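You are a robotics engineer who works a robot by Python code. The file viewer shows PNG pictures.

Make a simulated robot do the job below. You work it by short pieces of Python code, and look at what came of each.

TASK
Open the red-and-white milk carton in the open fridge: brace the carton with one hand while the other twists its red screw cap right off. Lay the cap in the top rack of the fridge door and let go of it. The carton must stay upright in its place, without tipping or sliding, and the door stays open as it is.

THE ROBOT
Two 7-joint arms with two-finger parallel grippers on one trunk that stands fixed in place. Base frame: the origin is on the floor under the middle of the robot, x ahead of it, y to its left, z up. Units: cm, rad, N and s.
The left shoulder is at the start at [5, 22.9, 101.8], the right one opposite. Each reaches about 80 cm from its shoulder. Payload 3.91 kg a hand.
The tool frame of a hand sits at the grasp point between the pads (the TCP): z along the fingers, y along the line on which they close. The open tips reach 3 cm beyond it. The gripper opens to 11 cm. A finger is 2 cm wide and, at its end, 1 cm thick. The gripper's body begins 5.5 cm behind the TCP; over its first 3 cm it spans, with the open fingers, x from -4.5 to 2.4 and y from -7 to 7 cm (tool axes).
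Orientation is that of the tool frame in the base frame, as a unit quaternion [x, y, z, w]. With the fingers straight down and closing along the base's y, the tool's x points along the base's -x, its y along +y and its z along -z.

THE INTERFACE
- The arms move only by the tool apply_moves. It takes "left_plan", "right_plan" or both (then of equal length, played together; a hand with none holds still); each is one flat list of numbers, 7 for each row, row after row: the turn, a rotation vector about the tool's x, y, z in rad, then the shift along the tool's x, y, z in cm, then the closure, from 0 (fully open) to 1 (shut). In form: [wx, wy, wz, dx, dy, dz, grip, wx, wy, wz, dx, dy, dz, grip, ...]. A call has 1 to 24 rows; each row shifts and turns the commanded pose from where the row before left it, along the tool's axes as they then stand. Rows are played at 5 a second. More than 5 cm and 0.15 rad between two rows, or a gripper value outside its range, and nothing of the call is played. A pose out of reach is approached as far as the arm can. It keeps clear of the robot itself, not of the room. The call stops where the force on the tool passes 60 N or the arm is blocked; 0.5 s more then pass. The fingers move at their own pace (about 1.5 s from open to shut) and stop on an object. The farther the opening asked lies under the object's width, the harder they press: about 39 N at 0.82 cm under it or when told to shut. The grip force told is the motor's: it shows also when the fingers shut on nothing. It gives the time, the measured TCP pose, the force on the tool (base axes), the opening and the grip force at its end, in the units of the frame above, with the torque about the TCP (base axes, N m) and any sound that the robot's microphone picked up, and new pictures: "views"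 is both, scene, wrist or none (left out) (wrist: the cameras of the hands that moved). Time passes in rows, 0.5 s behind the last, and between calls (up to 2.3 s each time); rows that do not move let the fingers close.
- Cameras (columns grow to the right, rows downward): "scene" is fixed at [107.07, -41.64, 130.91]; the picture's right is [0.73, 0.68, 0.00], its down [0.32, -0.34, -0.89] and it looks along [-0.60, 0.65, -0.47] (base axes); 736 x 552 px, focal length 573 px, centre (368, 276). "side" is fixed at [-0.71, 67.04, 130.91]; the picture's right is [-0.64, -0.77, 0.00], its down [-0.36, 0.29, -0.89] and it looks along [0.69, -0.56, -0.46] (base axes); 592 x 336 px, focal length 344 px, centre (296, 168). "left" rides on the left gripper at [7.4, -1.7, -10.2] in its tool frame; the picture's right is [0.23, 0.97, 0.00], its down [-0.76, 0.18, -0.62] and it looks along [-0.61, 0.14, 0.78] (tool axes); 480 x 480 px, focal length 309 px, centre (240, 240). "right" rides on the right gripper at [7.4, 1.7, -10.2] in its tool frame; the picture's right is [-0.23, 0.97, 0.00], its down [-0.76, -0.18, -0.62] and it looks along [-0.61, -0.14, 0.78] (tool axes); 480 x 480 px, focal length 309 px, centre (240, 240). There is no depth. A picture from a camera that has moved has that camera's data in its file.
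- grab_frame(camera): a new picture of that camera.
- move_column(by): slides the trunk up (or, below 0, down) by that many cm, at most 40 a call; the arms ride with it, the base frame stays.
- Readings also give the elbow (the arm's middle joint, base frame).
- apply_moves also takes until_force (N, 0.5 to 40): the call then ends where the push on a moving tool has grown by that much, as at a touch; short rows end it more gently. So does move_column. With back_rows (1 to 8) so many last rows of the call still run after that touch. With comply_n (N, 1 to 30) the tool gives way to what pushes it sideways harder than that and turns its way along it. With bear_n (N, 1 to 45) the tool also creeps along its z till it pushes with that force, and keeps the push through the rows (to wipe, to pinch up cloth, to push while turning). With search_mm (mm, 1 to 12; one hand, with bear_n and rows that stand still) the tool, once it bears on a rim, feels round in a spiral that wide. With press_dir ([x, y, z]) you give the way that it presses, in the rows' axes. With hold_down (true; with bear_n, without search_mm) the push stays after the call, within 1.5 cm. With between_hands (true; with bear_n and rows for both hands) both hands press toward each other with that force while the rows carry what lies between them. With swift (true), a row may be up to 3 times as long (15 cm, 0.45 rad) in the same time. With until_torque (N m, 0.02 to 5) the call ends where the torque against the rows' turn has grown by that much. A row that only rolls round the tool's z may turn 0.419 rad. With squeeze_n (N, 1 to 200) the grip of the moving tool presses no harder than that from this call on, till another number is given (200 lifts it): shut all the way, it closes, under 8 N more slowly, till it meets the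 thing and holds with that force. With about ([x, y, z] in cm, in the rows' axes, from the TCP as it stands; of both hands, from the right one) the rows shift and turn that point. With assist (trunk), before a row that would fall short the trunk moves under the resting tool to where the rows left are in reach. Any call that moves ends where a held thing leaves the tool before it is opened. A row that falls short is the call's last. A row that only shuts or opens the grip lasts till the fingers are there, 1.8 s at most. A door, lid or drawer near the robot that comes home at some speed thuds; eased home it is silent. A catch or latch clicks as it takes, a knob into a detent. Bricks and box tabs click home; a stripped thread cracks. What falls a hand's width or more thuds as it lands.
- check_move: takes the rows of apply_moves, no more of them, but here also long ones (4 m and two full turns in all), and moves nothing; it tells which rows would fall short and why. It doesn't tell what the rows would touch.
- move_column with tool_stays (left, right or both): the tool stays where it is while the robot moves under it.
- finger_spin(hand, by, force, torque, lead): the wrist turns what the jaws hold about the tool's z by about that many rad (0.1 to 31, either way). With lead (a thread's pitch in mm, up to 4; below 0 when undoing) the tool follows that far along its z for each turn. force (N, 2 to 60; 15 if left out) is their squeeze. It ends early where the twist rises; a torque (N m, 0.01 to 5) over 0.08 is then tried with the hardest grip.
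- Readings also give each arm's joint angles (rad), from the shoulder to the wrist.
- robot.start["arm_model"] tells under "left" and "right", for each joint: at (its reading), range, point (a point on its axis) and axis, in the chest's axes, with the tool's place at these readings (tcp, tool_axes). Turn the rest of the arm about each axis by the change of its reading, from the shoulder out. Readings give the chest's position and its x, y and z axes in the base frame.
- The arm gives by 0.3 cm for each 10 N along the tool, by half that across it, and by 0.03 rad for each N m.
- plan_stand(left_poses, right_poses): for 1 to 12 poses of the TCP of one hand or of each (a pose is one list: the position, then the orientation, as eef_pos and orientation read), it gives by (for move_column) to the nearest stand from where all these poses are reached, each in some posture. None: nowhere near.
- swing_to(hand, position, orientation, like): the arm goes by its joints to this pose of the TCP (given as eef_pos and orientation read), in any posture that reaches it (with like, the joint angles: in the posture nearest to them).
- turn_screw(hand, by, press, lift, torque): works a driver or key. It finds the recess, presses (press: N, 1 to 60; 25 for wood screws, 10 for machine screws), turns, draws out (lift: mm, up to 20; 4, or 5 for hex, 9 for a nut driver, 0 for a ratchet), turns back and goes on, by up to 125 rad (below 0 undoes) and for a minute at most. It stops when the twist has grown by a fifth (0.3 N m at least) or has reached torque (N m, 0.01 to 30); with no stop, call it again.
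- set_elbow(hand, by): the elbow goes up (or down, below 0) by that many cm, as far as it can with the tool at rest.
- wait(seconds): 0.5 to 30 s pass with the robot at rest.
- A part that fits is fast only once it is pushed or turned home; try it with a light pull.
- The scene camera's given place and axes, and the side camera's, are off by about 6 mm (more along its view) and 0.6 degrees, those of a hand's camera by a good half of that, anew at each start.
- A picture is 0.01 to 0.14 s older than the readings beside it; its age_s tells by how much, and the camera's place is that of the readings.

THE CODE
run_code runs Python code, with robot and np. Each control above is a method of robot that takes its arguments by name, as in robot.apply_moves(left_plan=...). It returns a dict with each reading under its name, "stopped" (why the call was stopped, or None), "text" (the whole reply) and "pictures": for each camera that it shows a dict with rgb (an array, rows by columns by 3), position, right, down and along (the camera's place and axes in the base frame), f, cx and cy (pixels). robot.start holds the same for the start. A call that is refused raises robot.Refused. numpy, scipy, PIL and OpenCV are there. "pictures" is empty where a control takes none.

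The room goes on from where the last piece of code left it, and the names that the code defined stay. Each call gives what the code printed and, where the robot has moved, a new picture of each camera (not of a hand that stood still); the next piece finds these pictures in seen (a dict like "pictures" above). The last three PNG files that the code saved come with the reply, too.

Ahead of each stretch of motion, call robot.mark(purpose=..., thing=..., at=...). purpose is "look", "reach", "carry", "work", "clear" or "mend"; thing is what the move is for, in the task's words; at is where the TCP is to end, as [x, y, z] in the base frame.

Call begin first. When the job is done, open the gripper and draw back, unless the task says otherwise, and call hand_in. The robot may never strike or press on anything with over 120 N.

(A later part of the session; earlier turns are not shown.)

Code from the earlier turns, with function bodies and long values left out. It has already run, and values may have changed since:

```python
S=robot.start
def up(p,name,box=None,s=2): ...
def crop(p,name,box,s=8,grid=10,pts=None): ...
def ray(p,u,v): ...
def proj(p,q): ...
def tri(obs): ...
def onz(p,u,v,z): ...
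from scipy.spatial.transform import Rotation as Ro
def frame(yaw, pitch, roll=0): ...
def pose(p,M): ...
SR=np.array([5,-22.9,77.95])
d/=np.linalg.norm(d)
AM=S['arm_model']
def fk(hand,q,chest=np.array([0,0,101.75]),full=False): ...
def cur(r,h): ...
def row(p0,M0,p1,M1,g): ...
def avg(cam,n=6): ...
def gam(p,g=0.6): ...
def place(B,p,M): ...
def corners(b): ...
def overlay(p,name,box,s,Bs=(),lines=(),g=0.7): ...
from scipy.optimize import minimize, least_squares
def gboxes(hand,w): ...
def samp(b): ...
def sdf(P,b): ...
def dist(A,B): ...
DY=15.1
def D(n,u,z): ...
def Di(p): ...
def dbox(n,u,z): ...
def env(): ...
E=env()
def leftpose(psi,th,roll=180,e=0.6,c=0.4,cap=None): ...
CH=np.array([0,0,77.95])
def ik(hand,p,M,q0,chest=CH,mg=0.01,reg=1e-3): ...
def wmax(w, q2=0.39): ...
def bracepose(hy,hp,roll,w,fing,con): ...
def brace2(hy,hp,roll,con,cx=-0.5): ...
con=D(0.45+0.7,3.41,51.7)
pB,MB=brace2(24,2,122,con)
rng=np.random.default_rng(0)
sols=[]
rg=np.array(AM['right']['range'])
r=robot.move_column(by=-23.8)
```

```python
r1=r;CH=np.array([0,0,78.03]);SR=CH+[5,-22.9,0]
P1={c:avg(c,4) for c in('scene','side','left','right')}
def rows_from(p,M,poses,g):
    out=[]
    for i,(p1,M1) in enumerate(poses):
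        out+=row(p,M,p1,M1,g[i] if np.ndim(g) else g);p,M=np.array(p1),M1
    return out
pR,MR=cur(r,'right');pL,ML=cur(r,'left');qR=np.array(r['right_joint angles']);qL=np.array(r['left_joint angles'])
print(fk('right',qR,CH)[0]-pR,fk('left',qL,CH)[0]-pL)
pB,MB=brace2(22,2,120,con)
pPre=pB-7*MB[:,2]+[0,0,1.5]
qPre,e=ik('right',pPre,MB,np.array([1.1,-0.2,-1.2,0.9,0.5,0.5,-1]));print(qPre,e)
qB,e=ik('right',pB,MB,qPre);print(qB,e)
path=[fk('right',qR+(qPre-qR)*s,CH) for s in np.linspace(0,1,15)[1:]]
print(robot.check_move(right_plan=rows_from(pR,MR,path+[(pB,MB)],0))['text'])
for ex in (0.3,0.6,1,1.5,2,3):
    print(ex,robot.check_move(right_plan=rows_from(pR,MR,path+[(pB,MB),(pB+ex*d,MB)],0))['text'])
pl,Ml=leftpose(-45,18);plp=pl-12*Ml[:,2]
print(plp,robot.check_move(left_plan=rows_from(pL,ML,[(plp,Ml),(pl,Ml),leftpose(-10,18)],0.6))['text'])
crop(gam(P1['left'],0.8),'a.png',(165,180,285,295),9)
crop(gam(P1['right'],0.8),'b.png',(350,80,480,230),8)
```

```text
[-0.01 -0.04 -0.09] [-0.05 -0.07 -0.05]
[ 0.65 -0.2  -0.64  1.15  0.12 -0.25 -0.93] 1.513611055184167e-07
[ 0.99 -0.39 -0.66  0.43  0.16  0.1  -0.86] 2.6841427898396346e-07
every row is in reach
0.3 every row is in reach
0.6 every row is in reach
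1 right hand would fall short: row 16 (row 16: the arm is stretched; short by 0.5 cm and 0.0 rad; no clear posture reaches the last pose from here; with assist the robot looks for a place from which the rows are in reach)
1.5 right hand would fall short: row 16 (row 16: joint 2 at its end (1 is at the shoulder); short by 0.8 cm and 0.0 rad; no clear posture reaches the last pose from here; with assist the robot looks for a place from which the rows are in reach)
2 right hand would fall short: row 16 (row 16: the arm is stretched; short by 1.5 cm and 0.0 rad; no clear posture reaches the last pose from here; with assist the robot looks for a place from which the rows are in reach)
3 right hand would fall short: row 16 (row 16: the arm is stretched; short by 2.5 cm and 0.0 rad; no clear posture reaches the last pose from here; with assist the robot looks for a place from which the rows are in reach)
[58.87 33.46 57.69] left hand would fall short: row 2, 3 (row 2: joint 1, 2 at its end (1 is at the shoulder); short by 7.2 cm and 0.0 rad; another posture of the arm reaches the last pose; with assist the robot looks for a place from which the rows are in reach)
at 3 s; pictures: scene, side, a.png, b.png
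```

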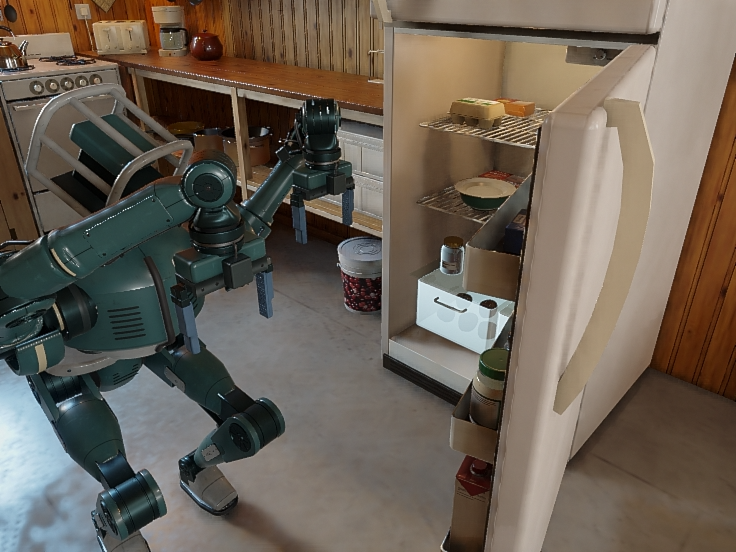

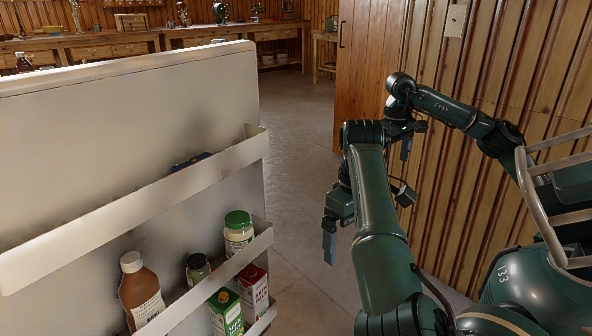

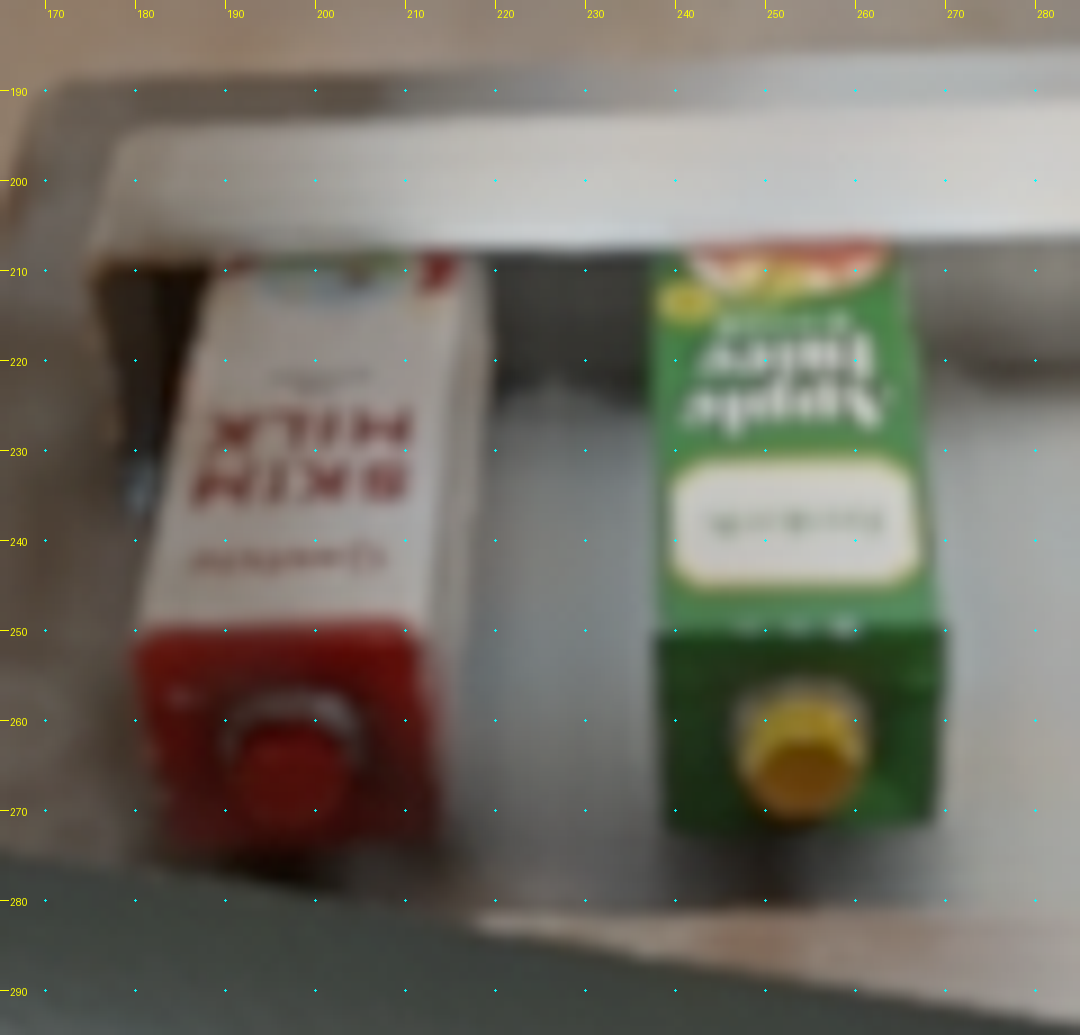

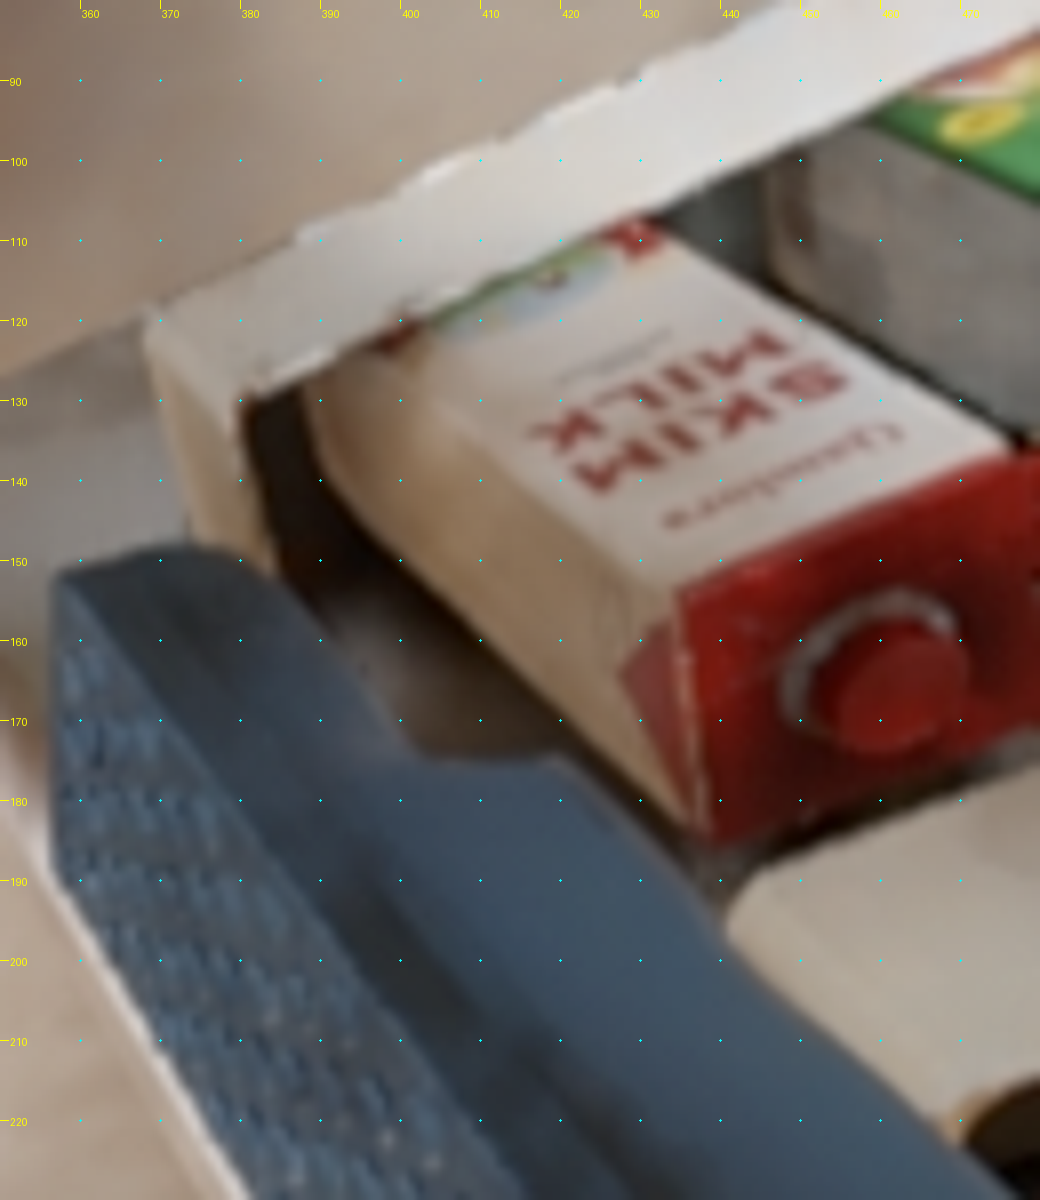

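```python
pl,Ml=leftpose(-30,18);plp=pl-12*Ml[:,2]-[0,0,2.5];print(plp,Di(plp))
qLp,e=ik('left',plp,Ml,np.array([0.4,0.7,-0.6,1.7,0.5,-0.5,0.3]));print(qLp,e,fk('left',qLp,CH,True)[2][3])
E2=dict(E);E2['midall']=dbox([0,8.4],[0,59.4],[61.5,85]);E2['top']=dbox([0,8.4],[0,59.4],[91.5,98.6])
pathL=[fk('left',qL+(qLp-qL)*s,CH) for s in np.linspace(0,1,19)[1:]]
for p,M in pathL: print(p,M[:,2],dist(place(gboxes('left',11),p,M),E2))
print(robot.check_move(left_plan=rows_from(pL,ML,pathL+[(pl,Ml),leftpose(-45,18),leftpose(-5,18)],0.6))['text'])
for p,M in path: print(p,M[:,2],dist(place(gboxes('right',11),p,M),E2))
```

```text
[57.54 30.23 55.19] [-7.83 13.44 55.19]
[ 0.27  0.87 -0.39  1.81  0.53 -0.47  0.4 ] 2.1020490309177087e-08 [12.31 46.15 58.77]
[32.94 26.77 89.89] [ 0.03 -0.2  -0.98] (27.69, 'box', 'top')
[34.22 26.62 89.49] [ 0.08 -0.39 -0.92] (26.32, 'box', 'top')
[35.64 26.62 89.45] [ 0.13 -0.57 -0.81] (24.91, 'box', 'top')
[37.22 26.91 89.68] [ 0.2  -0.71 -0.68] (23.16, 'body', 'top')
[38.93 27.57 90.04] [ 0.27 -0.81 -0.52] (20.59, 'fin-', 'top')
[40.78 28.66 90.35] [ 0.35 -0.87 -0.35] (17.79, 'fin-', 'top')
[42.72 30.15 90.44] [ 0.43 -0.88 -0.19] (15.19, 'tip-', 'top')
[44.75 31.97 90.1 ] [ 0.51 -0.86 -0.03] (12.68, 'tip-', 'top')
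[46.82 33.99 89.2 ] [ 0.6 -0.8  0.1] (10.37, 'tip-', 'top')
[48.89 36.02 87.61] [ 0.68 -0.7   0.2 ] (7.77, 'tip-', 'midall')
[50.91 37.87 85.27] [ 0.76 -0.6   0.26] (6.0, 'tip-', 'midall')
[52.84 39.3  82.17] [ 0.83 -0.49  0.27] (4.79, 'tip-', 'midall')
[54.58 40.09 78.4 ] [ 0.89 -0.38  0.24] (4.13, 'tip-', 'midall')
[56.07 40.07 74.07] [ 0.94 -0.3   0.18] (3.27, 'tip+', 'midall')
[57.2  39.1  69.37] [ 0.97 -0.23  0.08] (1.16, 'tip+', 'midall')
[57.89 37.12 64.51] [ 0.98 -0.21 -0.04] (0.21, 'tip+', 'midall')
[58.03 34.13 59.74] [ 0.96 -0.21 -0.17] (0.55, 'tip+', 'midall')
[57.54 30.23 55.27] [ 0.92 -0.24 -0.31] (3.25, 'tip+', 'juice')
every row is in reach
[47.92 -0.28 87.46] [-0.08  0.21 -0.97] (23.4, 'body', 'top')
[47.38  4.98 85.19] [-0.18  0.41 -0.89] (20.85, 'body', 'top')
[46.52  9.73 84.05] [-0.28  0.59 -0.75] (19.05, 'body', 'top')
[45.8  13.72 83.93] [-0.36  0.75 -0.56] (17.55, 'body', 'top')
[45.65 16.81 84.55] [-0.39  0.86 -0.33] (16.11, 'car+', 'top')
[46.35 18.92 85.48] [-0.37  0.93 -0.09] (14.56, 'car+', 'top')
[48.02 20.06 86.21] [-0.28  0.95  0.13] (12.57, 'car+', 'midall')
[50.58 20.33 86.23] [-0.13  0.94  0.32] (10.11, 'fin+', 'midall')
[53.77 19.88 85.11] [0.05 0.9  0.44] (7.04, 'tip+', 'midall')
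[57.18 18.9  82.55] [0.26 0.83 0.49] (4.06, 'tip+', 'midall')
[60.29 17.63 78.45] [0.46 0.76 0.45] (2.08, 'tip+', 'midall')
[62.62 16.27 72.93] [0.63 0.69 0.34] (1.44, 'tip+', 'mid0')
[63.7  15.03 66.3 ] [0.75 0.64 0.17] (2.6, 'tip+', 'mid0')
[63.22 14.04 59.  ] [ 0.8   0.6  -0.03] (5.13, 'tip-', 'mid0')
at 3 s; pictures: scene, side
```

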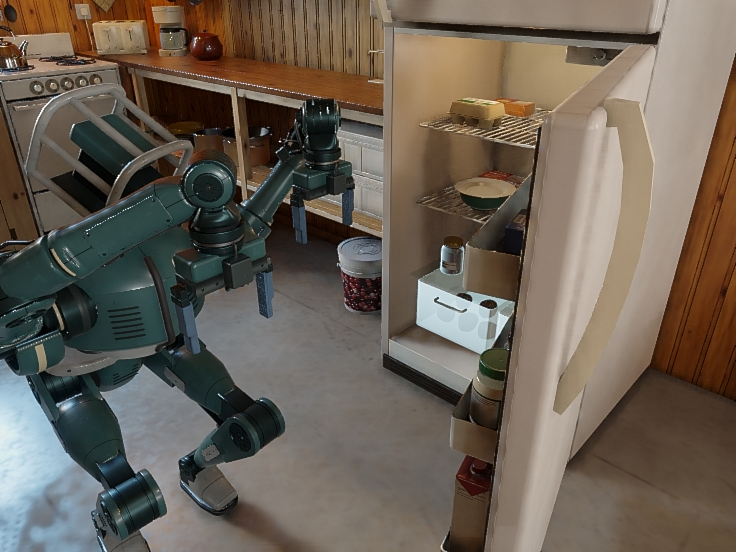

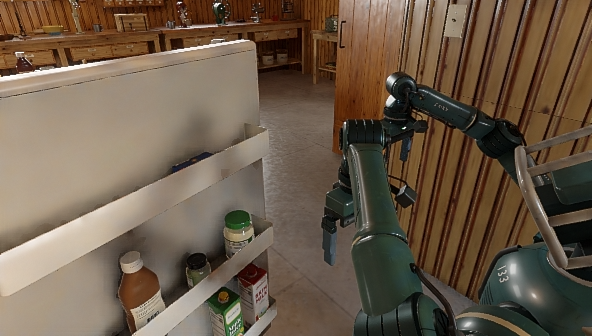

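```python
from scipy.special import comb
def slerp(M0,M1,s): return M0@Ro.from_rotvec(s*Ro.from_matrix(M0.T@M1).as_rotvec()).as_matrix()
def bez(P,s):
    n=len(P)-1;return sum(comb(n,i)*s**i*(1-s)**(n-i)*np.array(P[i],float) for i in range(n+1))
def rbez(Ms,s):
    while len(Ms)>1: Ms=[slerp(a,b,s) for a,b in zip(Ms[:-1],Ms[1:])]
    return Ms[0]
def ease(n,k=2):
    w=np.ones(n)
    for i in range(k): w[i]=w[-1-i]=min(w[i],(i+1)/(k+1))
    return np.cumsum(w)/w.sum()
def curve(P,Ms,n,k=2): return [(bez(P,s),rbez(Ms,s)) for s in ease(n,k)]
pl,Ml=leftpose(-35,18);plp=pl-11*Ml[:,2]-[0,0,1.0];print(plp,Di(plp))
pPre=pB-7*MB[:,2]+[0,0,2.0]
tailL=[leftpose(-45,18),leftpose(-25,18),leftpose(-10,18)]
for via in([42,34,66],[45,36,62],[46,38,75],[48,40,70],[40,32,60]):
    cl=curve([pL,via,plp],[ML,Ml],18)
    print(via,min(dist(place(gboxes('left',11),p,M),E2) for p,M in cl),robot.check_move(left_plan=rows_from(pL,ML,cl+tailL,0.6))['text'])
for via in([52,3,65],[54,6,70],[50,8,60]):
    cr=curve([pR,via,pPre],[MR,MB],18)
    print(via,min(dist(place(gboxes('right',11),p,M),E2) for p,M in cr),robot.check_move(right_plan=rows_from(pR,MR,cr+[(pB,MB),(pB+0.5*d,MB)],0))['text'])
print(Ro.from_matrix(ML.T@Ml).magnitude(),Ro.from_matrix(MR.T@MB).magnitude())
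```

```text
[58.78 31.02 56.38] [-6.42 13.87 56.38]
[42, 34, 66] (2.98, 'tip+', 'juice') left hand would fall short: row 15, 16, 17, 18, 19, 20, 21 (row 15: joint 1, 5 at its end (1 is at the shoulder); short by 0.8 cm and 0.035 rad; another posture of the arm reaches the last pose; with assist the robot looks for a place from which the rows are in reach)
[45, 36, 62] (2.98, 'tip+', 'juice') left hand would fall short: row 15, 16, 17, 18, 19, 20, 21 (row 15: joint 1, 5 at its end (1 is at the shoulder); short by 1.1 cm and 0.052 rad; another posture of the arm reaches the last pose; with assist the robot looks for a place from which the rows are in reach)
[46, 38, 75] (2.98, 'tip+', 'juice') left hand would fall short: row 16, 17, 18, 19, 20, 21 (row 16: joint 1, 5 at its end (1 is at the shoulder); short by 2.5 cm and 0.07 rad; another posture of the arm reaches the last pose; with assist the robot looks for a place from which the rows are in reach)
[48, 40, 70] (2.98, 'tip+', 'juice') left hand would fall short: row 16, 17, 18, 19, 20, 21 (row 16: joint 1, 5 at its end (1 is at the shoulder); short by 2.5 cm and 0.087 rad; another posture of the arm reaches the last pose; with assist the robot looks for a place from which the rows are in reach)
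[40, 32, 60] (2.98, 'tip+', 'juice') left hand would fall short: row 15, 16, 17, 18, 19, 20, 21 (row 15: joint 1, 5 at its end (1 is at the shoulder); short by 1.6 cm and 0.052 rad; another posture of the arm reaches the last pose; with assist the robot looks for a place from which the rows are in reach)
[52, 3, 65] (5.13, 'tip-', 'mid0') right hand would fall short: row 14, 15, 16, 17, 18, 19, 20 (row 14: joint 3, 5 at its end (1 is at the shoulder); short by 0.8 cm and 0.052 rad; another posture of the arm reaches the last pose; with assist the robot looks for a place from which the rows are in reach)
[54, 6, 70] (5.13, 'tip-', 'mid0') right hand would fall short: row 14, 15, 16, 17, 18, 19, 20 (row 14: joint 5 at its end (1 is at the shoulder); short by 0.6 cm and 0.035 rad; another posture of the arm reaches the last pose; with assist the robot looks for a place from which the rows are in reach)
[50, 8, 60] (5.13, 'tip-', 'mid0') right hand would fall short: row 14, 15, 16, 17, 18, 19, 20 (row 14: joint 5 at its end (1 is at the shoulder); short by 0.6 cm and 0.035 rad; another posture of the arm reaches the last pose; with assist the robot looks for a place from which the rows are in reach)
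1.2964860251161316 2.1477508694697685
at 3 s; pictures: scene, side
```

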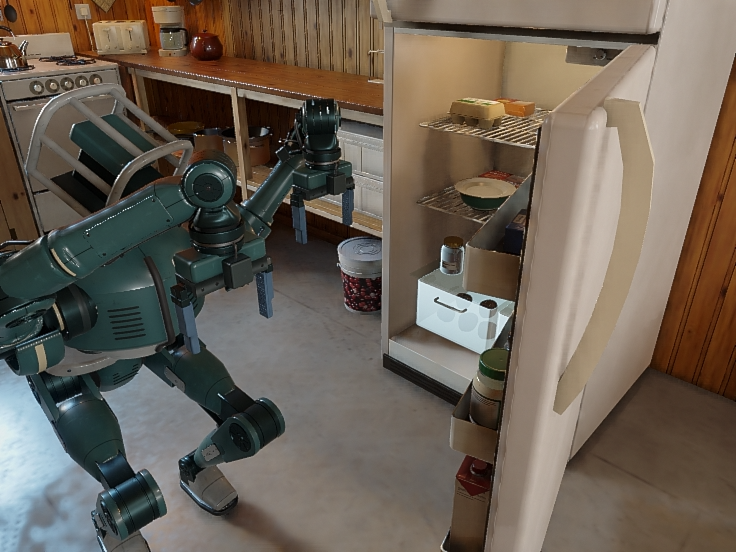

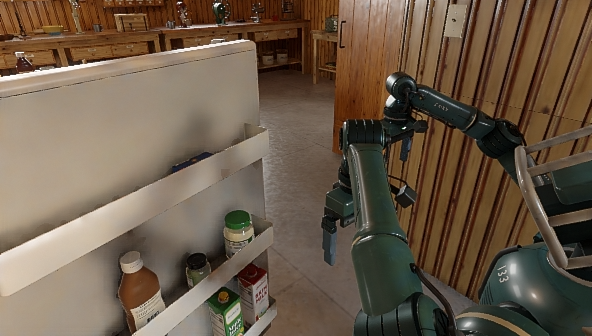

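```python
def lim(pl_):
    a=np.array(pl_).reshape(-1,7);return round(np.linalg.norm(a[:,:3],axis=1).max(),3),round(np.linalg.norm(a[:,3:6],axis=1).max(),2)
qLp,e=ik('left',plp,Ml,qLp);qPre,e=ik('right',pPre,MB,qPre);print(qLp,qPre)
pmL,MmL=fk('left',(qL+qLp)/2,CH);pmR,MmR=fk('right',(qR+qPre)/2,CH)
def ctrl(M0,M1,Mm,a):
    Mh=slerp(M0,M1,0.5);return slerp(Mh,Mm,2*a)
for a in (0.4,0.6,0.8,1.0):
  for via in([42,36,75],[42,36,90],[42,38,100]):
    cl=curve([pL,via,np.array(plp)-[14,-6,0],plp],[ML,ctrl(ML,Ml,MmL,a),Ml],21,1);pl_=rows_from(pL,ML,cl,0.6)
    print(a,via,lim(pl_),min(dist(place(gboxes('left',11),p,M),E2) for p,M in cl),robot.check_move(left_plan=rows_from(pL,ML,cl+tailL,0.6))['text'][:130])
for a in (0.2,0.4,0.6,0.8,1.0):
  for via in([46,14,78],[44,22,84]):
    cr=curve([pR,via,pPre-[8,2,-6],pPre],[MR,ctrl(MR,MB,MmR,a),MB],22,1);pl_=rows_from(pR,MR,cr,0.6)
    print(a,via,lim(pl_),min(dist(place(gboxes('right',11),p,M),E2) for p,M in cr),robot.check_move(right_plan=rows_from(pR,MR,cr+[(pB,MB),(pB+0.5*d,MB)],0))['text'][:130])
```

```text
[ 0.42  0.99 -0.55  1.74  0.8  -0.36  0.25] [ 0.66 -0.2  -0.64  1.17  0.12 -0.27 -0.93]
0.4 [42, 36, 75] (np.float64(0.253), np.float64(3.05)) (2.95, 'tip+', 'juice') left hand would fall short: row 21, 22, 23, 24 (row 21: joint 2, 7 at its end (1 is at the shoulder); short by 0.6 cm and 0.07 rad
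0.4 [42, 36, 90] (np.float64(0.253), np.float64(2.79)) (2.96, 'tip+', 'juice') left hand would fall short: row 21, 22, 23, 24 (row 21: joint 2, 7 at its end (1 is at the shoulder); short by 0.6 cm and 0.07 rad
0.4 [42, 38, 100] (np.float64(0.253), np.float64(3.17)) (2.98, 'tip+', 'juice') left hand would fall short: row 21, 22, 23, 24 (row 21: joint 2, 7 at its end (1 is at the shoulder); short by 0.6 cm and 0.07 rad
0.6 [42, 36, 75] (np.float64(0.277), np.float64(3.05)) (2.98, 'tip+', 'juice') left hand would fall short: row 6, 7, 8, 9, 10, 11, 12, 13, 14, 15, 16, 17, 18, 24 (row 6: joint 4 at its end (1 is at the shoulde
0.6 [42, 36, 90] (np.float64(0.277), np.float64(2.79)) (2.98, 'tip+', 'juice') left hand would fall short: row 8, 9, 10, 11, 12, 13, 14, 15, 16, 17, 18, 19, 20, 21, 22, 23, 24 (row 8: joint 4, 7 at its end (1 
0.6 [42, 38, 100] (np.float64(0.277), np.float64(3.17)) (2.98, 'tip+', 'juice') left hand would fall short: row 6, 7, 8, 12, 13, 14, 15, 16, 17, 18, 19, 20, 21, 22, 23, 24 (row 6: joint 7 at its end (1 is at th
0.8 [42, 36, 75] (np.float64(0.174), np.float64(3.05)) (2.98, 'tip+', 'juice') left hand would fall short: row 24 (row 24: joint 5, 7 at its end (1 is at the shoulder); short by 0.4 cm and 0.175 rad; another p
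0.8 [42, 36, 90] (np.float64(0.174), np.float64(2.79)) (2.98, 'tip+', 'juice') left hand would fall short: row 24 (row 24: joint 5, 7 at its end (1 is at the shoulder); short by 0.4 cm and 0.175 rad; another p
0.8 [42, 38, 100] (np.float64(0.174), np.float64(3.17)) (2.98, 'tip+', 'juice') left hand would fall short: row 24 (row 24: joint 5, 7 at its end (1 is at the shoulder); short by 0.4 cm and 0.175 rad; another p
1.0 [42, 36, 75] (np.float64(0.08), np.float64(3.05)) (2.98, 'tip+', 'juice') left hand would fall short: row 18, 19, 20, 21, 22, 23, 24 (row 18: joint 1, 5 at its end (1 is at the shoulder); short by 2.1 cm 
1.0 [42, 36, 90] (np.float64(0.08), np.float64(2.79)) (2.98, 'tip+', 'juice') left hand would fall short: row 18, 19, 20, 21, 22, 23, 24 (row 18: joint 1, 5 at its end (1 is at the shoulder); short by 1.8 cm 
1.0 [42, 38, 100] (np.float64(0.08), np.float64(3.17)) (2.98, 'tip+', 'juice') left hand would fall short: row 18, 19, 20, 21, 22, 23, 24 (row 18: joint 1, 5 at its end (1 is at the shoulder); short by 1.4 cm 
0.2 [46, 14, 78] (np.float64(0.193), np.float64(3.13)) (5.13, 'tip-', 'mid0') right hand would fall short: row 20, 21, 22, 23, 24 (row 20: joint 5 at its end (1 is at the shoulder); short by 1.8 cm and 0.209 
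0.2 [44, 22, 84] (np.float64(0.193), np.float64(3.66)) (5.13, 'tip-', 'mid0') right hand would fall short: row 20, 21, 22, 23, 24 (row 20: joint 5 at its end (1 is at the shoulder); short by 1.9 cm and 0.209 
0.4 [46, 14, 78] (np.float64(0.282), np.float64(3.13)) (5.13, 'tip-', 'mid0') every row is in reach
0.4 [44, 22, 84] (np.float64(0.282), np.float64(3.66)) (5.13, 'tip-', 'mid0') every row is in reach
0.6 [46, 14, 78] (np.float64(0.229), np.float64(3.13)) (5.13, 'tip-', 'mid0') every row is in reach
0.6 [44, 22, 84] (np.float64(0.229), np.float64(3.66)) (5.13, 'tip-', 'mid0') every row is in reach
0.8 [46, 14, 78] (np.float64(0.247), np.float64(3.13)) (5.13, 'tip-', 'mid0') right hand would fall short: row 14, 15, 16, 17, 18, 19, 20, 21, 22, 23, 24 (row 14: the arm would meet the robot's body; short by
0.8 [44, 22, 84] (np.float64(0.247), np.float64(3.66)) (5.13, 'tip-', 'mid0') right hand would fall short: row 15, 16, 17, 18, 19, 20, 21, 22, 23, 24 (row 15: the arm would meet the robot's body; short by 1.9
1.0 [46, 14, 78] (np.float64(0.153), np.float64(3.13)) (5.13, 'tip-', 'mid0') right hand would fall short: row 18, 19, 20, 21, 22, 23, 24 (row 18: joint 3, 5 at its end (1 is at the shoulder); short by 1.7 cm
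1.0 [44, 22, 84] (np.float64(0.153), np.float64(3.66)) (5.13, 'tip-', 'mid0') right hand would fall short: row 18, 19, 20, 21, 22, 23, 24 (row 18: joint 2, 3, 5 at its end (1 is at the shoulder); short by 1.5
at 3 s; pictures: scene, side
```

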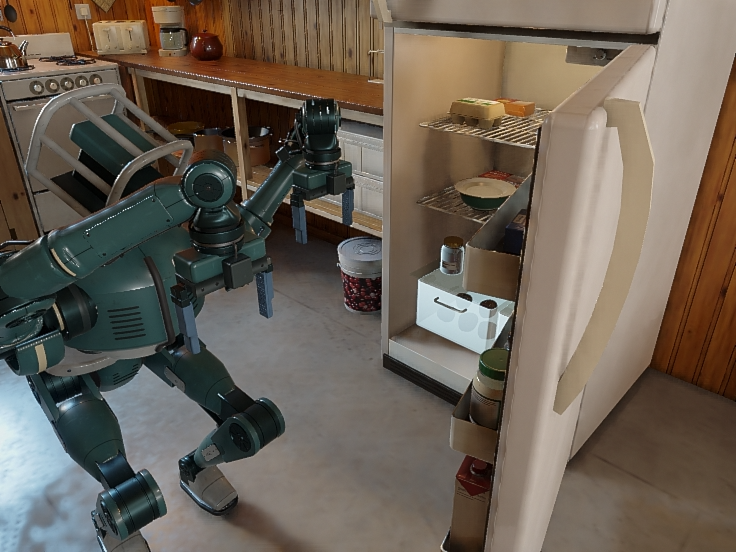

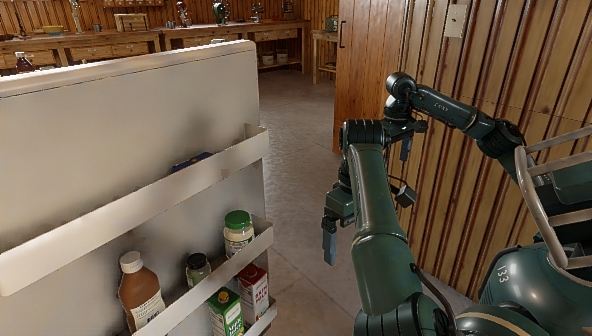

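```python
for back in (14,16,18):
    pS=pl-back*Ml[:,2]-[0,0,1.5]
    for q0 in([0.1,0.6,-0.3,1.9,0.4,-0.7,0.3],[0.2,0.8,-0.4,1.9,0.5,-0.6,0.3]):
        q,e=ik('left',pS,Ml,np.array(q0))
        pa=[fk('left',qL+(q-qL)*s,CH) for s in np.linspace(0,1,25)[1:]]
        u_=(pS-pL)/np.linalg.norm(pS-pL)
        print(back,pS,q,fk('left',q,CH,True)[2][3],min(dist(place(gboxes('left',11),p,M),E2) for p,M in pa),max(np.linalg.norm(np.cross(p-pL,u_)) for p,M in pa).round(1))
```

```text
14 [56.1  31.99 56.8 ] [ 0.22  0.96 -0.31  1.83  0.89 -0.42  0.11] [10.8  48.02 60.7 ] (0.71, 'tip+', 'midall') 16.8
14 [56.1  31.99 56.8 ] [ 0.27  1.04 -0.41  1.83  0.82 -0.36  0.24] [11.14 49.15 62.59] (0.84, 'tip+', 'mid3') 15.5
16 [54.31 32.64 57.42] [ 0.14  1.03 -0.27  1.89  0.87 -0.4   0.17] [ 9.17 49.26 62.14] (2.22, 'tip+', 'mid3') 15.1
16 [54.31 32.64 57.42] [ 0.18  1.1  -0.35  1.89  0.8  -0.34  0.3 ] [ 9.51 50.18 63.87] (2.36, 'tip+', 'mid3') 14.0
18 [52.53 33.29 58.04] [ 0.04  1.1  -0.21  1.95  0.85 -0.36  0.24] [ 7.55 50.41 63.83] (3.74, 'tip+', 'mid3') 13.5
18 [52.53 33.29 58.04] [ 0.07  1.16 -0.27  1.95  0.78 -0.32  0.36] [ 7.86 51.09 65.3 ] (3.88, 'tip+', 'mid3') 12.6
at 3 s; pictures: none, as the robot has not moved
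```

```python
pS=np.array([50,32.5,54.5])
q,e=ik('left',pS,Ml,np.array([-0.1,0.7,0,2.0,0.6,-0.6,0.3]))
pa=[fk('left',qL+(q-qL)*s,CH) for s in np.linspace(0,1,25)[1:]];u_=(pS-pL)/np.linalg.norm(pS-pL)
cl_=min(dist(place(gboxes('left',11),p,M),E2) for p,M in pa);dev=max(np.linalg.norm(np.cross(p-pL,u_)) for p,M in pa)
print(q,e,cl_,dev)
if cl_[0]>4 and dev<19:
    robot.mark(purpose='reach',thing='red screw cap',at=list(map(float,pS)))
    r=robot.swing_to(hand='left',position=list(map(float,pS)),orientation=pose(pS,Ml)[3:],like=list(map(float,q)));print(r['text'])
```

```text
[-0.13  1.   -0.1   1.99  0.8  -0.34  0.17] 8.816527239881983e-08 (5.64, 'tip+', 'midall') 13.127629967827101
time: 7.0
left_eef_pos: [49.91, 32.6, 54.49]
left_orientation: [0.141, 0.796, -0.103, 0.58]
left_wrist_force: [0.3, 0.1, 0.3]
left_torque: [-0.01, 0.0, -0.02]
left_opening: 10.99
left_grip_force: 0.0
left_joint angles: [-0.131, 1.011, -0.11, 1.986, 0.796, -0.328, 0.176]
left_elbow: [4.82, 49.16, 61.39]
right_eef_pos: [47.7, -5.78, 90.84]
right_orientation: [0.0, 1.0, 0.001, 0.001]
right_wrist_force: [0.4, 0.7, 0.0]
right_torque: [-0.02, 0.0, 0.03]
right_opening: 11.02
right_grip_force: 0.1
right_joint angles: [2.199, 0.164, -1.543, 0.963, -1.103, 2.011, -2.225]
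right_elbow: [29.97, -26.04, 96.11]
trunk travel left (down, up): [0.0, 50.3]
chest position: [0.04, 0.04, 78.09]
chest axes: [[1.0, 0.0, 0.0], [0.0, 1.0, 0.0], [0.0, 0.0, 1.0]]
at 7 s; pictures: scene, left, side
```

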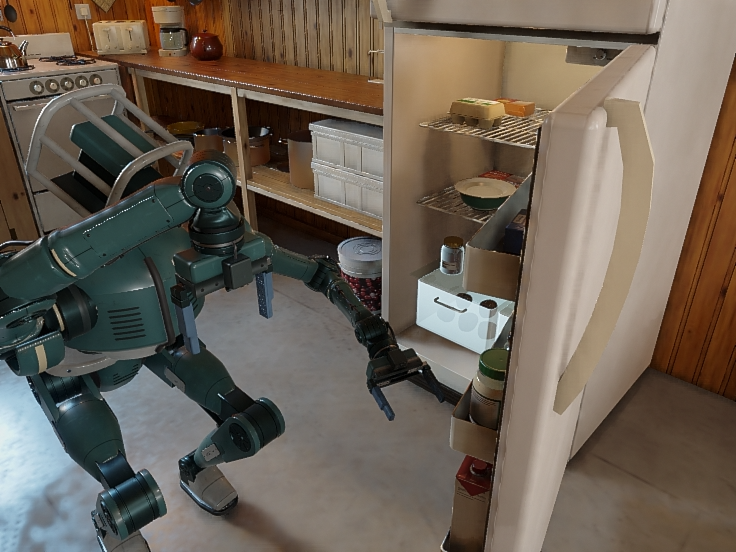

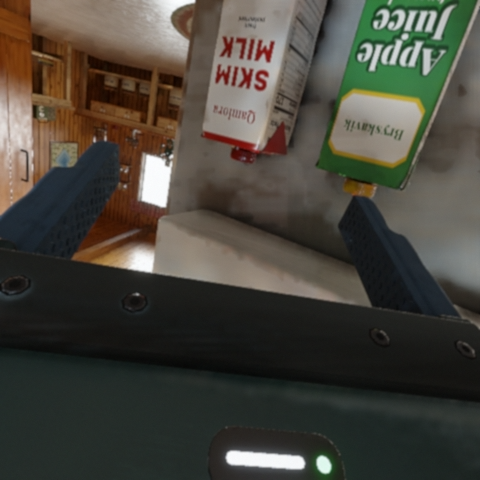

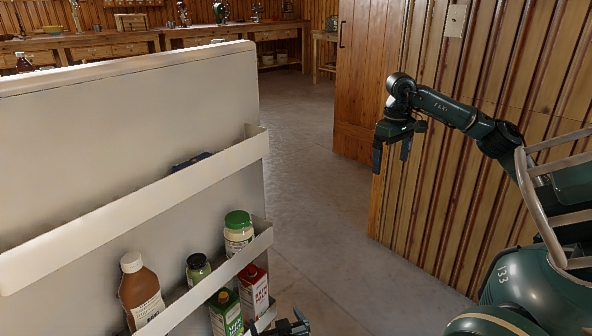

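```python
r2=r;P2={c:avg(c,4) for c in('scene','side','left')}
crop(gam(P2['left'],0.8),'a.png',(190,100,310,180),10)
crop(gam(P2['left'],0.7),'b.png',(140,0,460,290),4,20)
pR,MR=cur(r,'right');pL,ML=cur(r,'left')
def resample(f,n,k=1,wr=33):
    ss=np.linspace(0,1,200);ps=[f(s) for s in ss]
    L=np.r_[0,np.cumsum([max(np.linalg.norm(b[0]-a[0]),wr*Ro.from_matrix(a[1].T@b[1]).magnitude()) for a,b in zip(ps[:-1],ps[1:])])]
    return [f(np.interp(e*L[-1],L,ss)) for e in ease(n,k)]
pPre=pB-6*MB[:,2]+[0,0,1.0]
for a in (0.3,0.4,0.5,0.6,0.7,0.8):
  for via in([46,8,78],[45,16,82]):
    def f(s): return bez([pR,via,pPre-[8,3,-5],pPre],s),slerp(slerp(MR,MB,s),fk('right',qR+(qPre-qR)*s,CH)[1],a)
    cr=resample(f,22);pl_=rows_from(pR,MR,cr,0.6)
    print(a,via,lim(pl_),min(dist(place(gboxes('right',11),p,M),E2) for p,M in cr),robot.check_move(right_plan=rows_from(pR,MR,cr+[(pB,MB),(pB+0.5*d,MB)],0))['text'][:130])
```

```text
0.3 [46, 8, 78] (np.float64(1.885), np.float64(5.03)) (4.34, 'tip-', 'midall') right hand would fall short: row 19, 20, 21, 22, 23, 24 (row 19: joint 2, 3, 5 at its end (1 is at the shoulder); short by 1.0 cm 
0.3 [45, 16, 82] (np.float64(1.885), np.float64(5.14)) (4.34, 'tip-', 'midall') right hand would fall short: row 19, 20, 21, 22, 23, 24 (row 19: the arm would meet the robot's body; short by 0.4 cm and 0.017 ra
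0.4 [46, 8, 78] (np.float64(2.513), np.float64(6.09)) (4.34, 'tip-', 'midall') right hand would fall short: row 6, 7, 8, 9, 10, 11, 12, 13, 14, 15, 16, 17, 18, 19, 20, 21, 22, 23, 24 (row 6: joint 3, 5 at its 
0.4 [45, 16, 82] (np.float64(2.502), np.float64(6.17)) (4.34, 'tip-', 'midall') right hand would fall short: row 6, 7, 8, 9, 10, 11, 12, 13, 14, 15, 16, 17, 18, 19, 20, 21, 22, 23, 24 (row 6: the arm would meet
0.5 [46, 8, 78] (np.float64(3.111), np.float64(7.46)) (4.34, 'tip-', 'midall') right hand would fall short: row 5, 6, 7, 8, 9, 10, 11, 12, 13, 14, 15, 16, 17, 18, 19, 20, 21, 22, 23, 24 (row 5: the arm would m
0.5 [45, 16, 82] (np.float64(3.141), np.float64(7.52)) (4.34, 'tip-', 'midall') right hand would fall short: row 6, 7, 8, 9, 10, 11, 12, 13, 14, 15, 16, 17, 18, 19, 20, 21, 22, 23, 24 (row 6: the arm would meet
0.6 [46, 8, 78] (np.float64(2.542), np.float64(6.63)) (4.34, 'tip-', 'midall') every row is in reach
0.6 [45, 16, 82] (np.float64(2.563), np.float64(7.18)) (4.34, 'tip-', 'midall') every row is in reach
0.7 [46, 8, 78] (np.float64(1.987), np.float64(5.45)) (4.34, 'tip-', 'midall') every row is in reach
0.7 [45, 16, 82] (np.float64(1.989), np.float64(6.14)) (4.34, 'tip-', 'midall') every row is in reach
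0.8 [46, 8, 78] (np.float64(1.26), np.float64(4.61)) (4.34, 'tip-', 'midall') every row is in reach
0.8 [45, 16, 82] (np.float64(1.26), np.float64(5.26)) (4.34, 'tip-', 'midall') every row is in reach
at 7 s; pictures: scene, side, a.png, b.png
```

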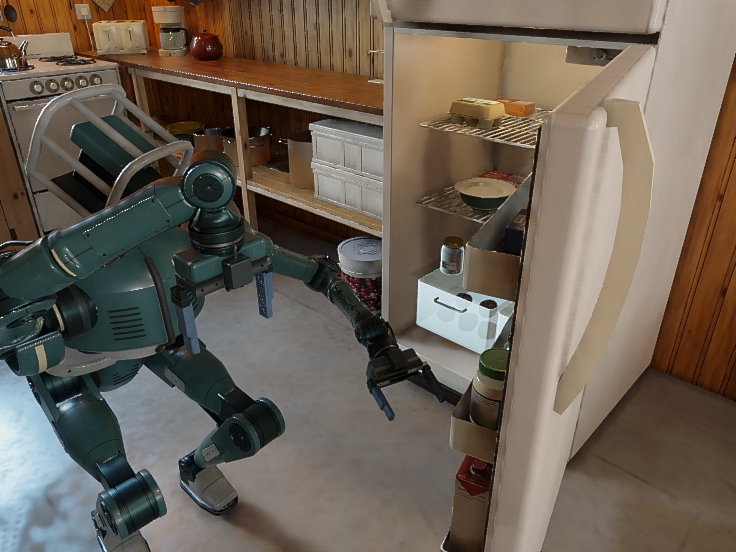

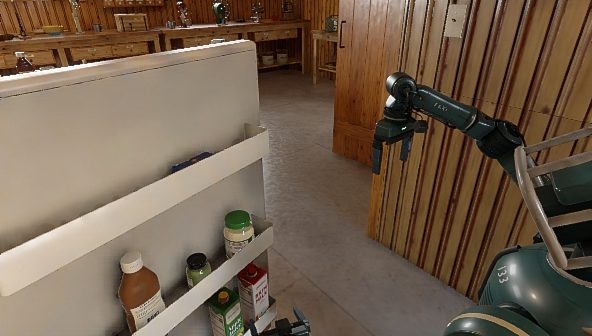

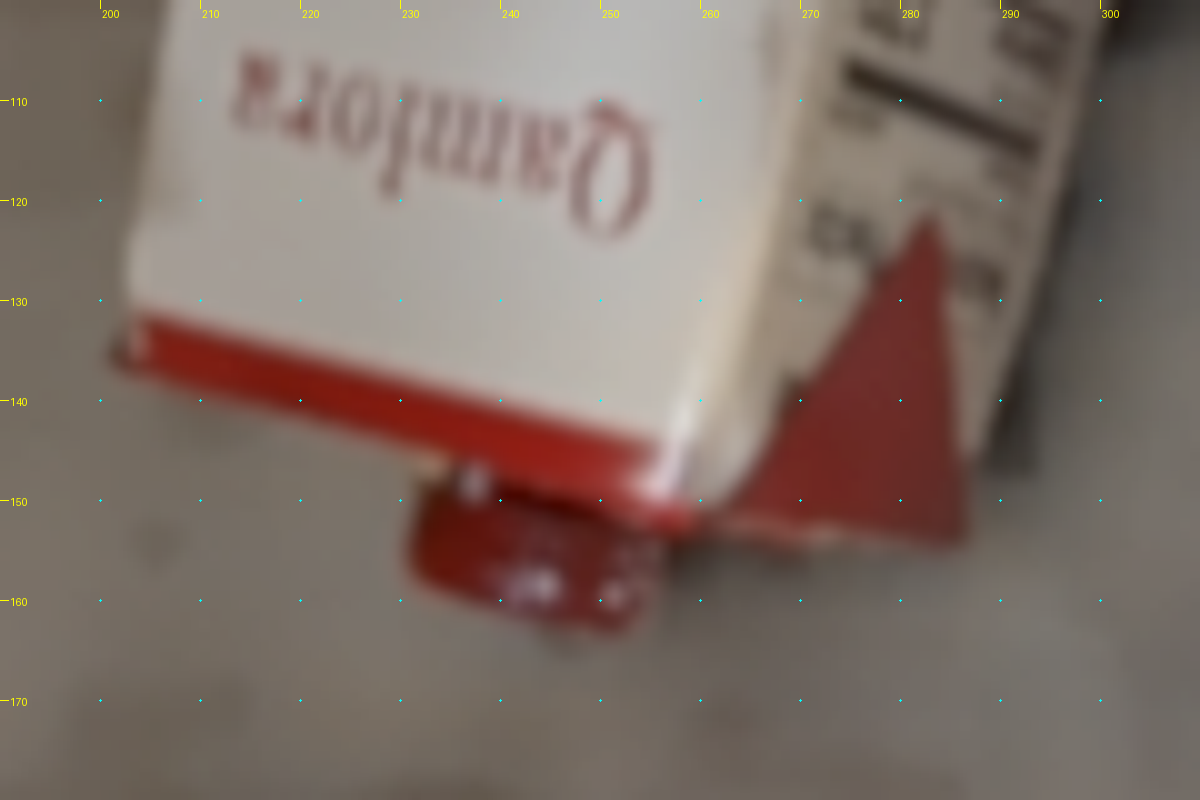

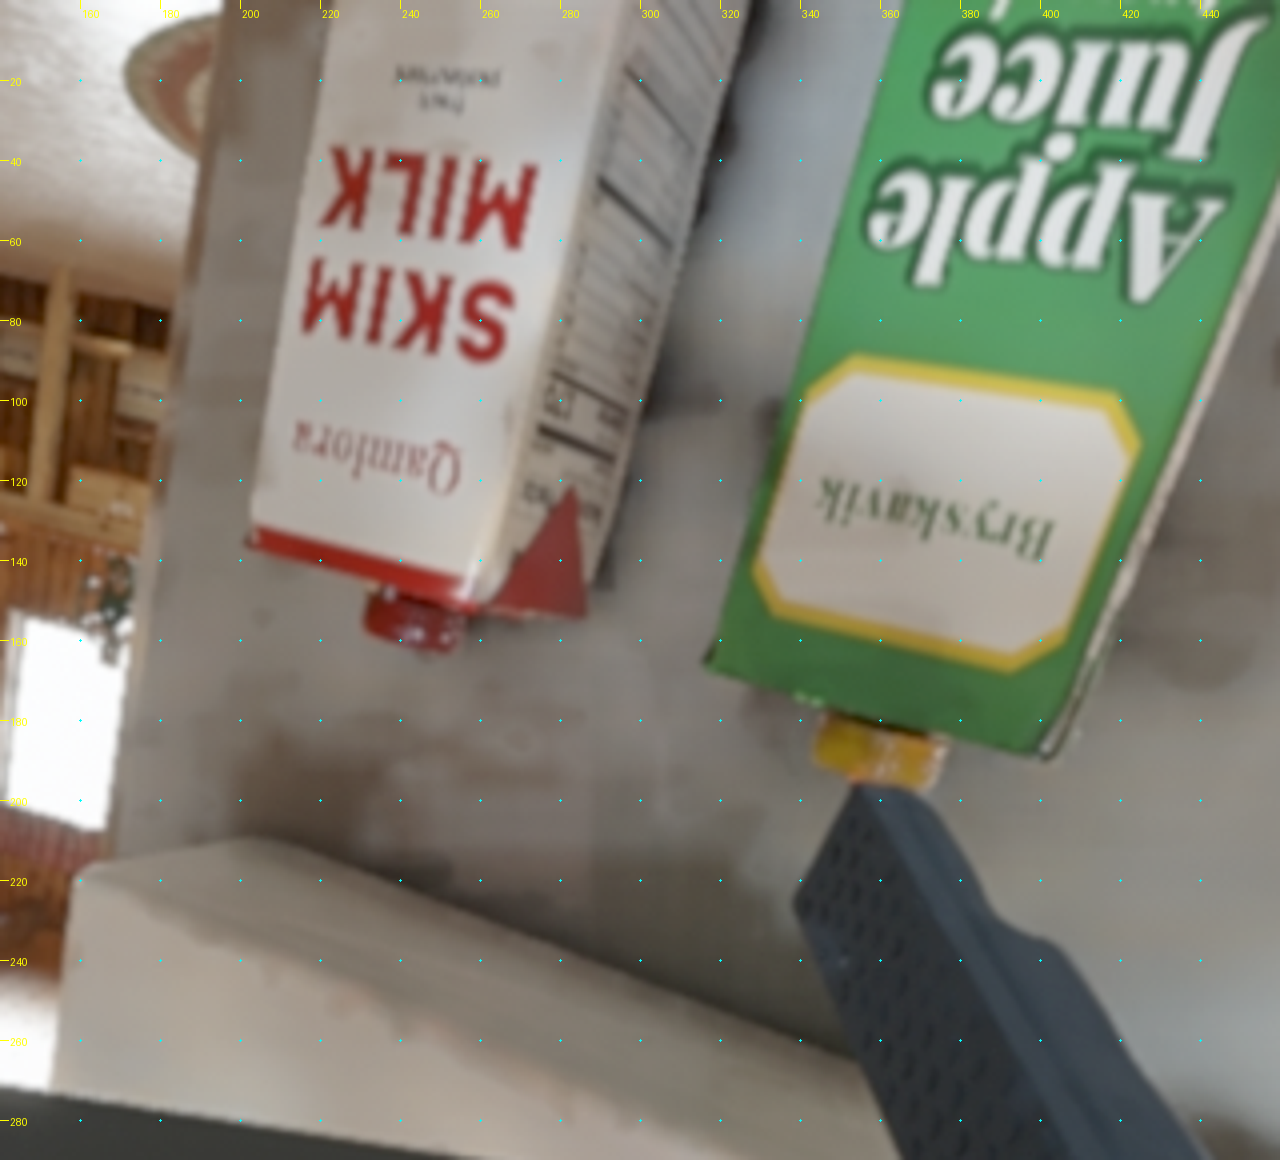

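```python
qR=np.array(r['right_joint angles'])
GL=place(gboxes('left',11),pL,ML)
for back,side in((8,0),(10,0),(12,0),(10,3),(12,3),(14,0)):
    pS=pB-back*MB[:,2]+[0,-side,1.0]
    for q0 in([0.66,-0.2,-0.64,1.17,0.12,-0.27,-0.93],[0.8,0,-1.0,1.3,-0.3,-0.27,-0.5]):
        q,e=ik('right',pS,MB,np.array(q0))
        pa=[fk('right',qR+(q-qR)*s,CH) for s in np.linspace(0,1,25)[1:]];u_=(pS-pR)/np.linalg.norm(pS-pR)
        print(back,pS,q,min(dist(place(gboxes('right',11),p,M),E2) for p,M in pa),min(dist(place(gboxes('right',11),p,M),GL) for p,M in pa),max(np.linalg.norm(np.cross(p-pR,u_)) for p,M in pa).round(1))
```

```text
8 [62.43 13.44 58.46] [ 0.62 -0.18 -0.64  1.2   0.12 -0.27 -0.93] (2.22, 'tip+', 'midall') (12.27, 'body', 'tip-') 20.5
8 [62.43 13.44 58.46] [ 0.72 -0.07 -0.84  1.2  -0.21 -0.27 -0.36] (3.37, 'tip+', 'midall') (12.27, 'body', 'tip-') 17.4
10 [60.83 12.23 58.53] [ 0.56 -0.14 -0.64  1.32  0.11 -0.31 -0.93] (3.82, 'tip+', 'midall') (12.38, 'fin+', 'tip-') 20.6
10 [60.83 12.23 58.53] [ 0.68 -0.01 -0.86  1.32 -0.21 -0.32 -0.36] (4.93, 'tip+', 'midall') (12.38, 'fin+', 'tip-') 17.3
12 [59.24 11.02 58.6 ] [ 0.51 -0.1  -0.64  1.42  0.11 -0.35 -0.93] (5.4, 'tip+', 'midall') (12.49, 'fin+', 'tip-') 20.6
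12 [59.24 11.02 58.6 ] [ 0.64  0.04 -0.87  1.42 -0.2  -0.36 -0.36] (6.46, 'tip+', 'midall') (12.49, 'fin+', 'tip-') 17.3
10 [60.83  9.23 58.53] [ 0.56 -0.04 -0.66  1.39  0.18 -0.32 -0.92] (4.91, 'tip+', 'midall') (14.84, 'fin+', 'tip-') 20.1
10 [60.83  9.23 58.53] [ 0.68  0.08 -0.87  1.39 -0.15 -0.32 -0.35] (5.64, 'tip+', 'midall') (14.83, 'fin+', 'tip-') 17.1
12 [59.24  8.02 58.6 ] [ 0.5  -0.   -0.65  1.49  0.18 -0.36 -0.92] (6.37, 'tip+', 'midall') (14.99, 'tip+', 'tip-') 20.2
12 [59.24  8.02 58.6 ] [ 0.64  0.13 -0.88  1.49 -0.15 -0.36 -0.35] (7.09, 'tip+', 'midall') (14.87, 'tip+', 'tip-') 17.1
14 [57.64  9.82 58.67] [ 0.46 -0.06 -0.64  1.52  0.11 -0.39 -0.93] (6.97, 'tip+', 'midall') (12.62, 'tip+', 'tip-') 20.7
14 [57.64  9.82 58.67] [ 0.6   0.09 -0.87  1.52 -0.2  -0.4  -0.36] (7.97, 'tip+', 'mid0') (12.54, 'tip+', 'tip-') 17.2
at 7 s; pictures: none, as the robot has not moved
```

```python
pS=pB-10*MB[:,2]+[0,-2,1.0]
q,e=ik('right',pS,MB,np.array([0.8,0,-1.0,1.3,-0.3,-0.27,-0.5]))
robot.mark(purpose='reach',thing='milk carton',at=list(map(float,pS)))
r=robot.swing_to(hand='right',position=list(map(float,pS)),orientation=pose(pS,MB)[3:],like=list(map(float,q)));print(r['text'])
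r3=r;P3={c:avg(c,4) for c in('scene','side','left','right')}
```

```text
time: 10.6
left_eef_pos: [49.93, 32.63, 54.48]
left_orientation: [0.142, 0.796, -0.101, 0.579]
left_wrist_force: [0.4, 0.6, 0.4]
left_torque: [0.0, 0.0, -0.03]
left_opening: 10.99
left_grip_force: 0.1
left_joint angles: [-0.131, 1.012, -0.112, 1.984, 0.796, -0.325, 0.173]
left_elbow: [4.84, 49.02, 61.22]
right_eef_pos: [60.86, 10.24, 58.48]
right_orientation: [-0.538, 0.477, -0.139, 0.681]
right_wrist_force: [-0.7, 1.0, 0.3]
right_torque: [0.04, -0.01, 0.01]
right_opening: 11.02
right_grip_force: 0.1
right_joint angles: [0.782, 0.124, -1.044, 1.367, -0.391, -0.36, 0.047]
right_elbow: [27.49, -24.86, 56.63]
trunk travel left (down, up): [0.0, 50.3]
chest position: [0.05, 0.05, 77.95]
chest axes: [[1.0, 0.0, 0.0], [0.0, 1.0, 0.0], [0.0, 0.0, 1.0]]
at 11 s; pictures: scene, right, side
```

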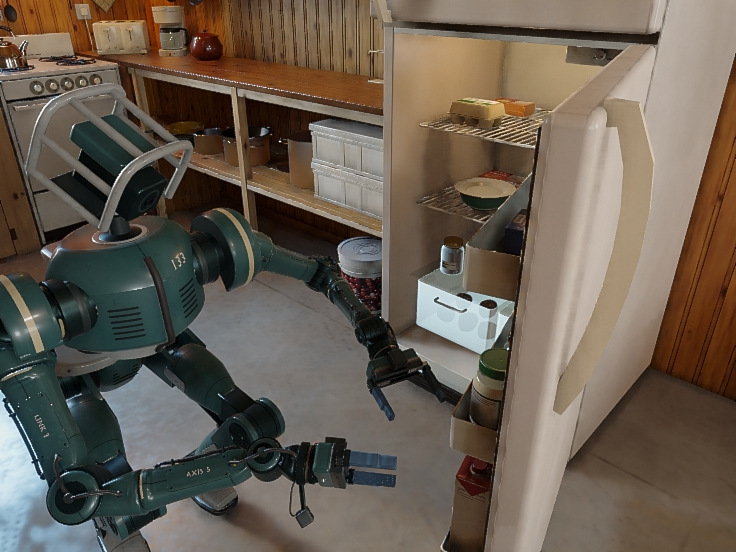

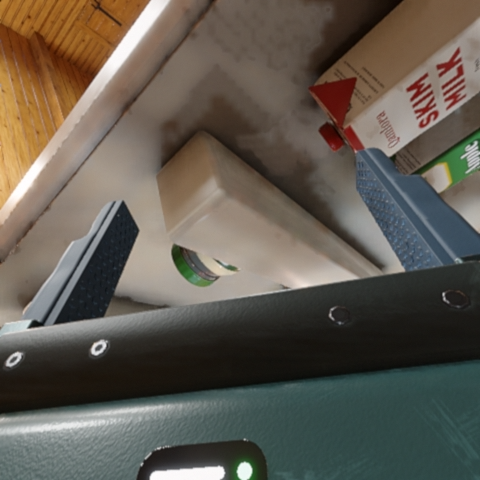

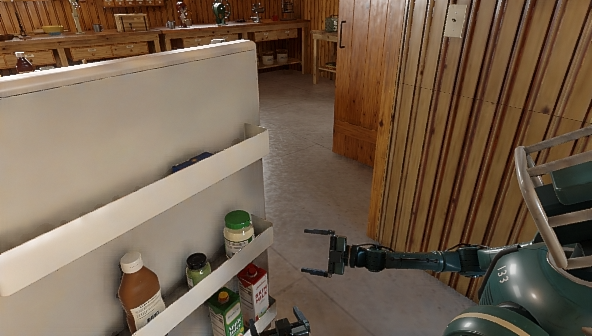

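```python
crop(gam(P3['right'],0.6),'a.png',(295,60,415,200),9)
crop(gam(P3['right'],0.6),'b.png',(60,110,260,300),6)
crop(gam(P3['left'],0.6),'c.png',(40,120,220,260),7)
```

```text
at 11 s; pictures: a.png, b.png, c.png
```

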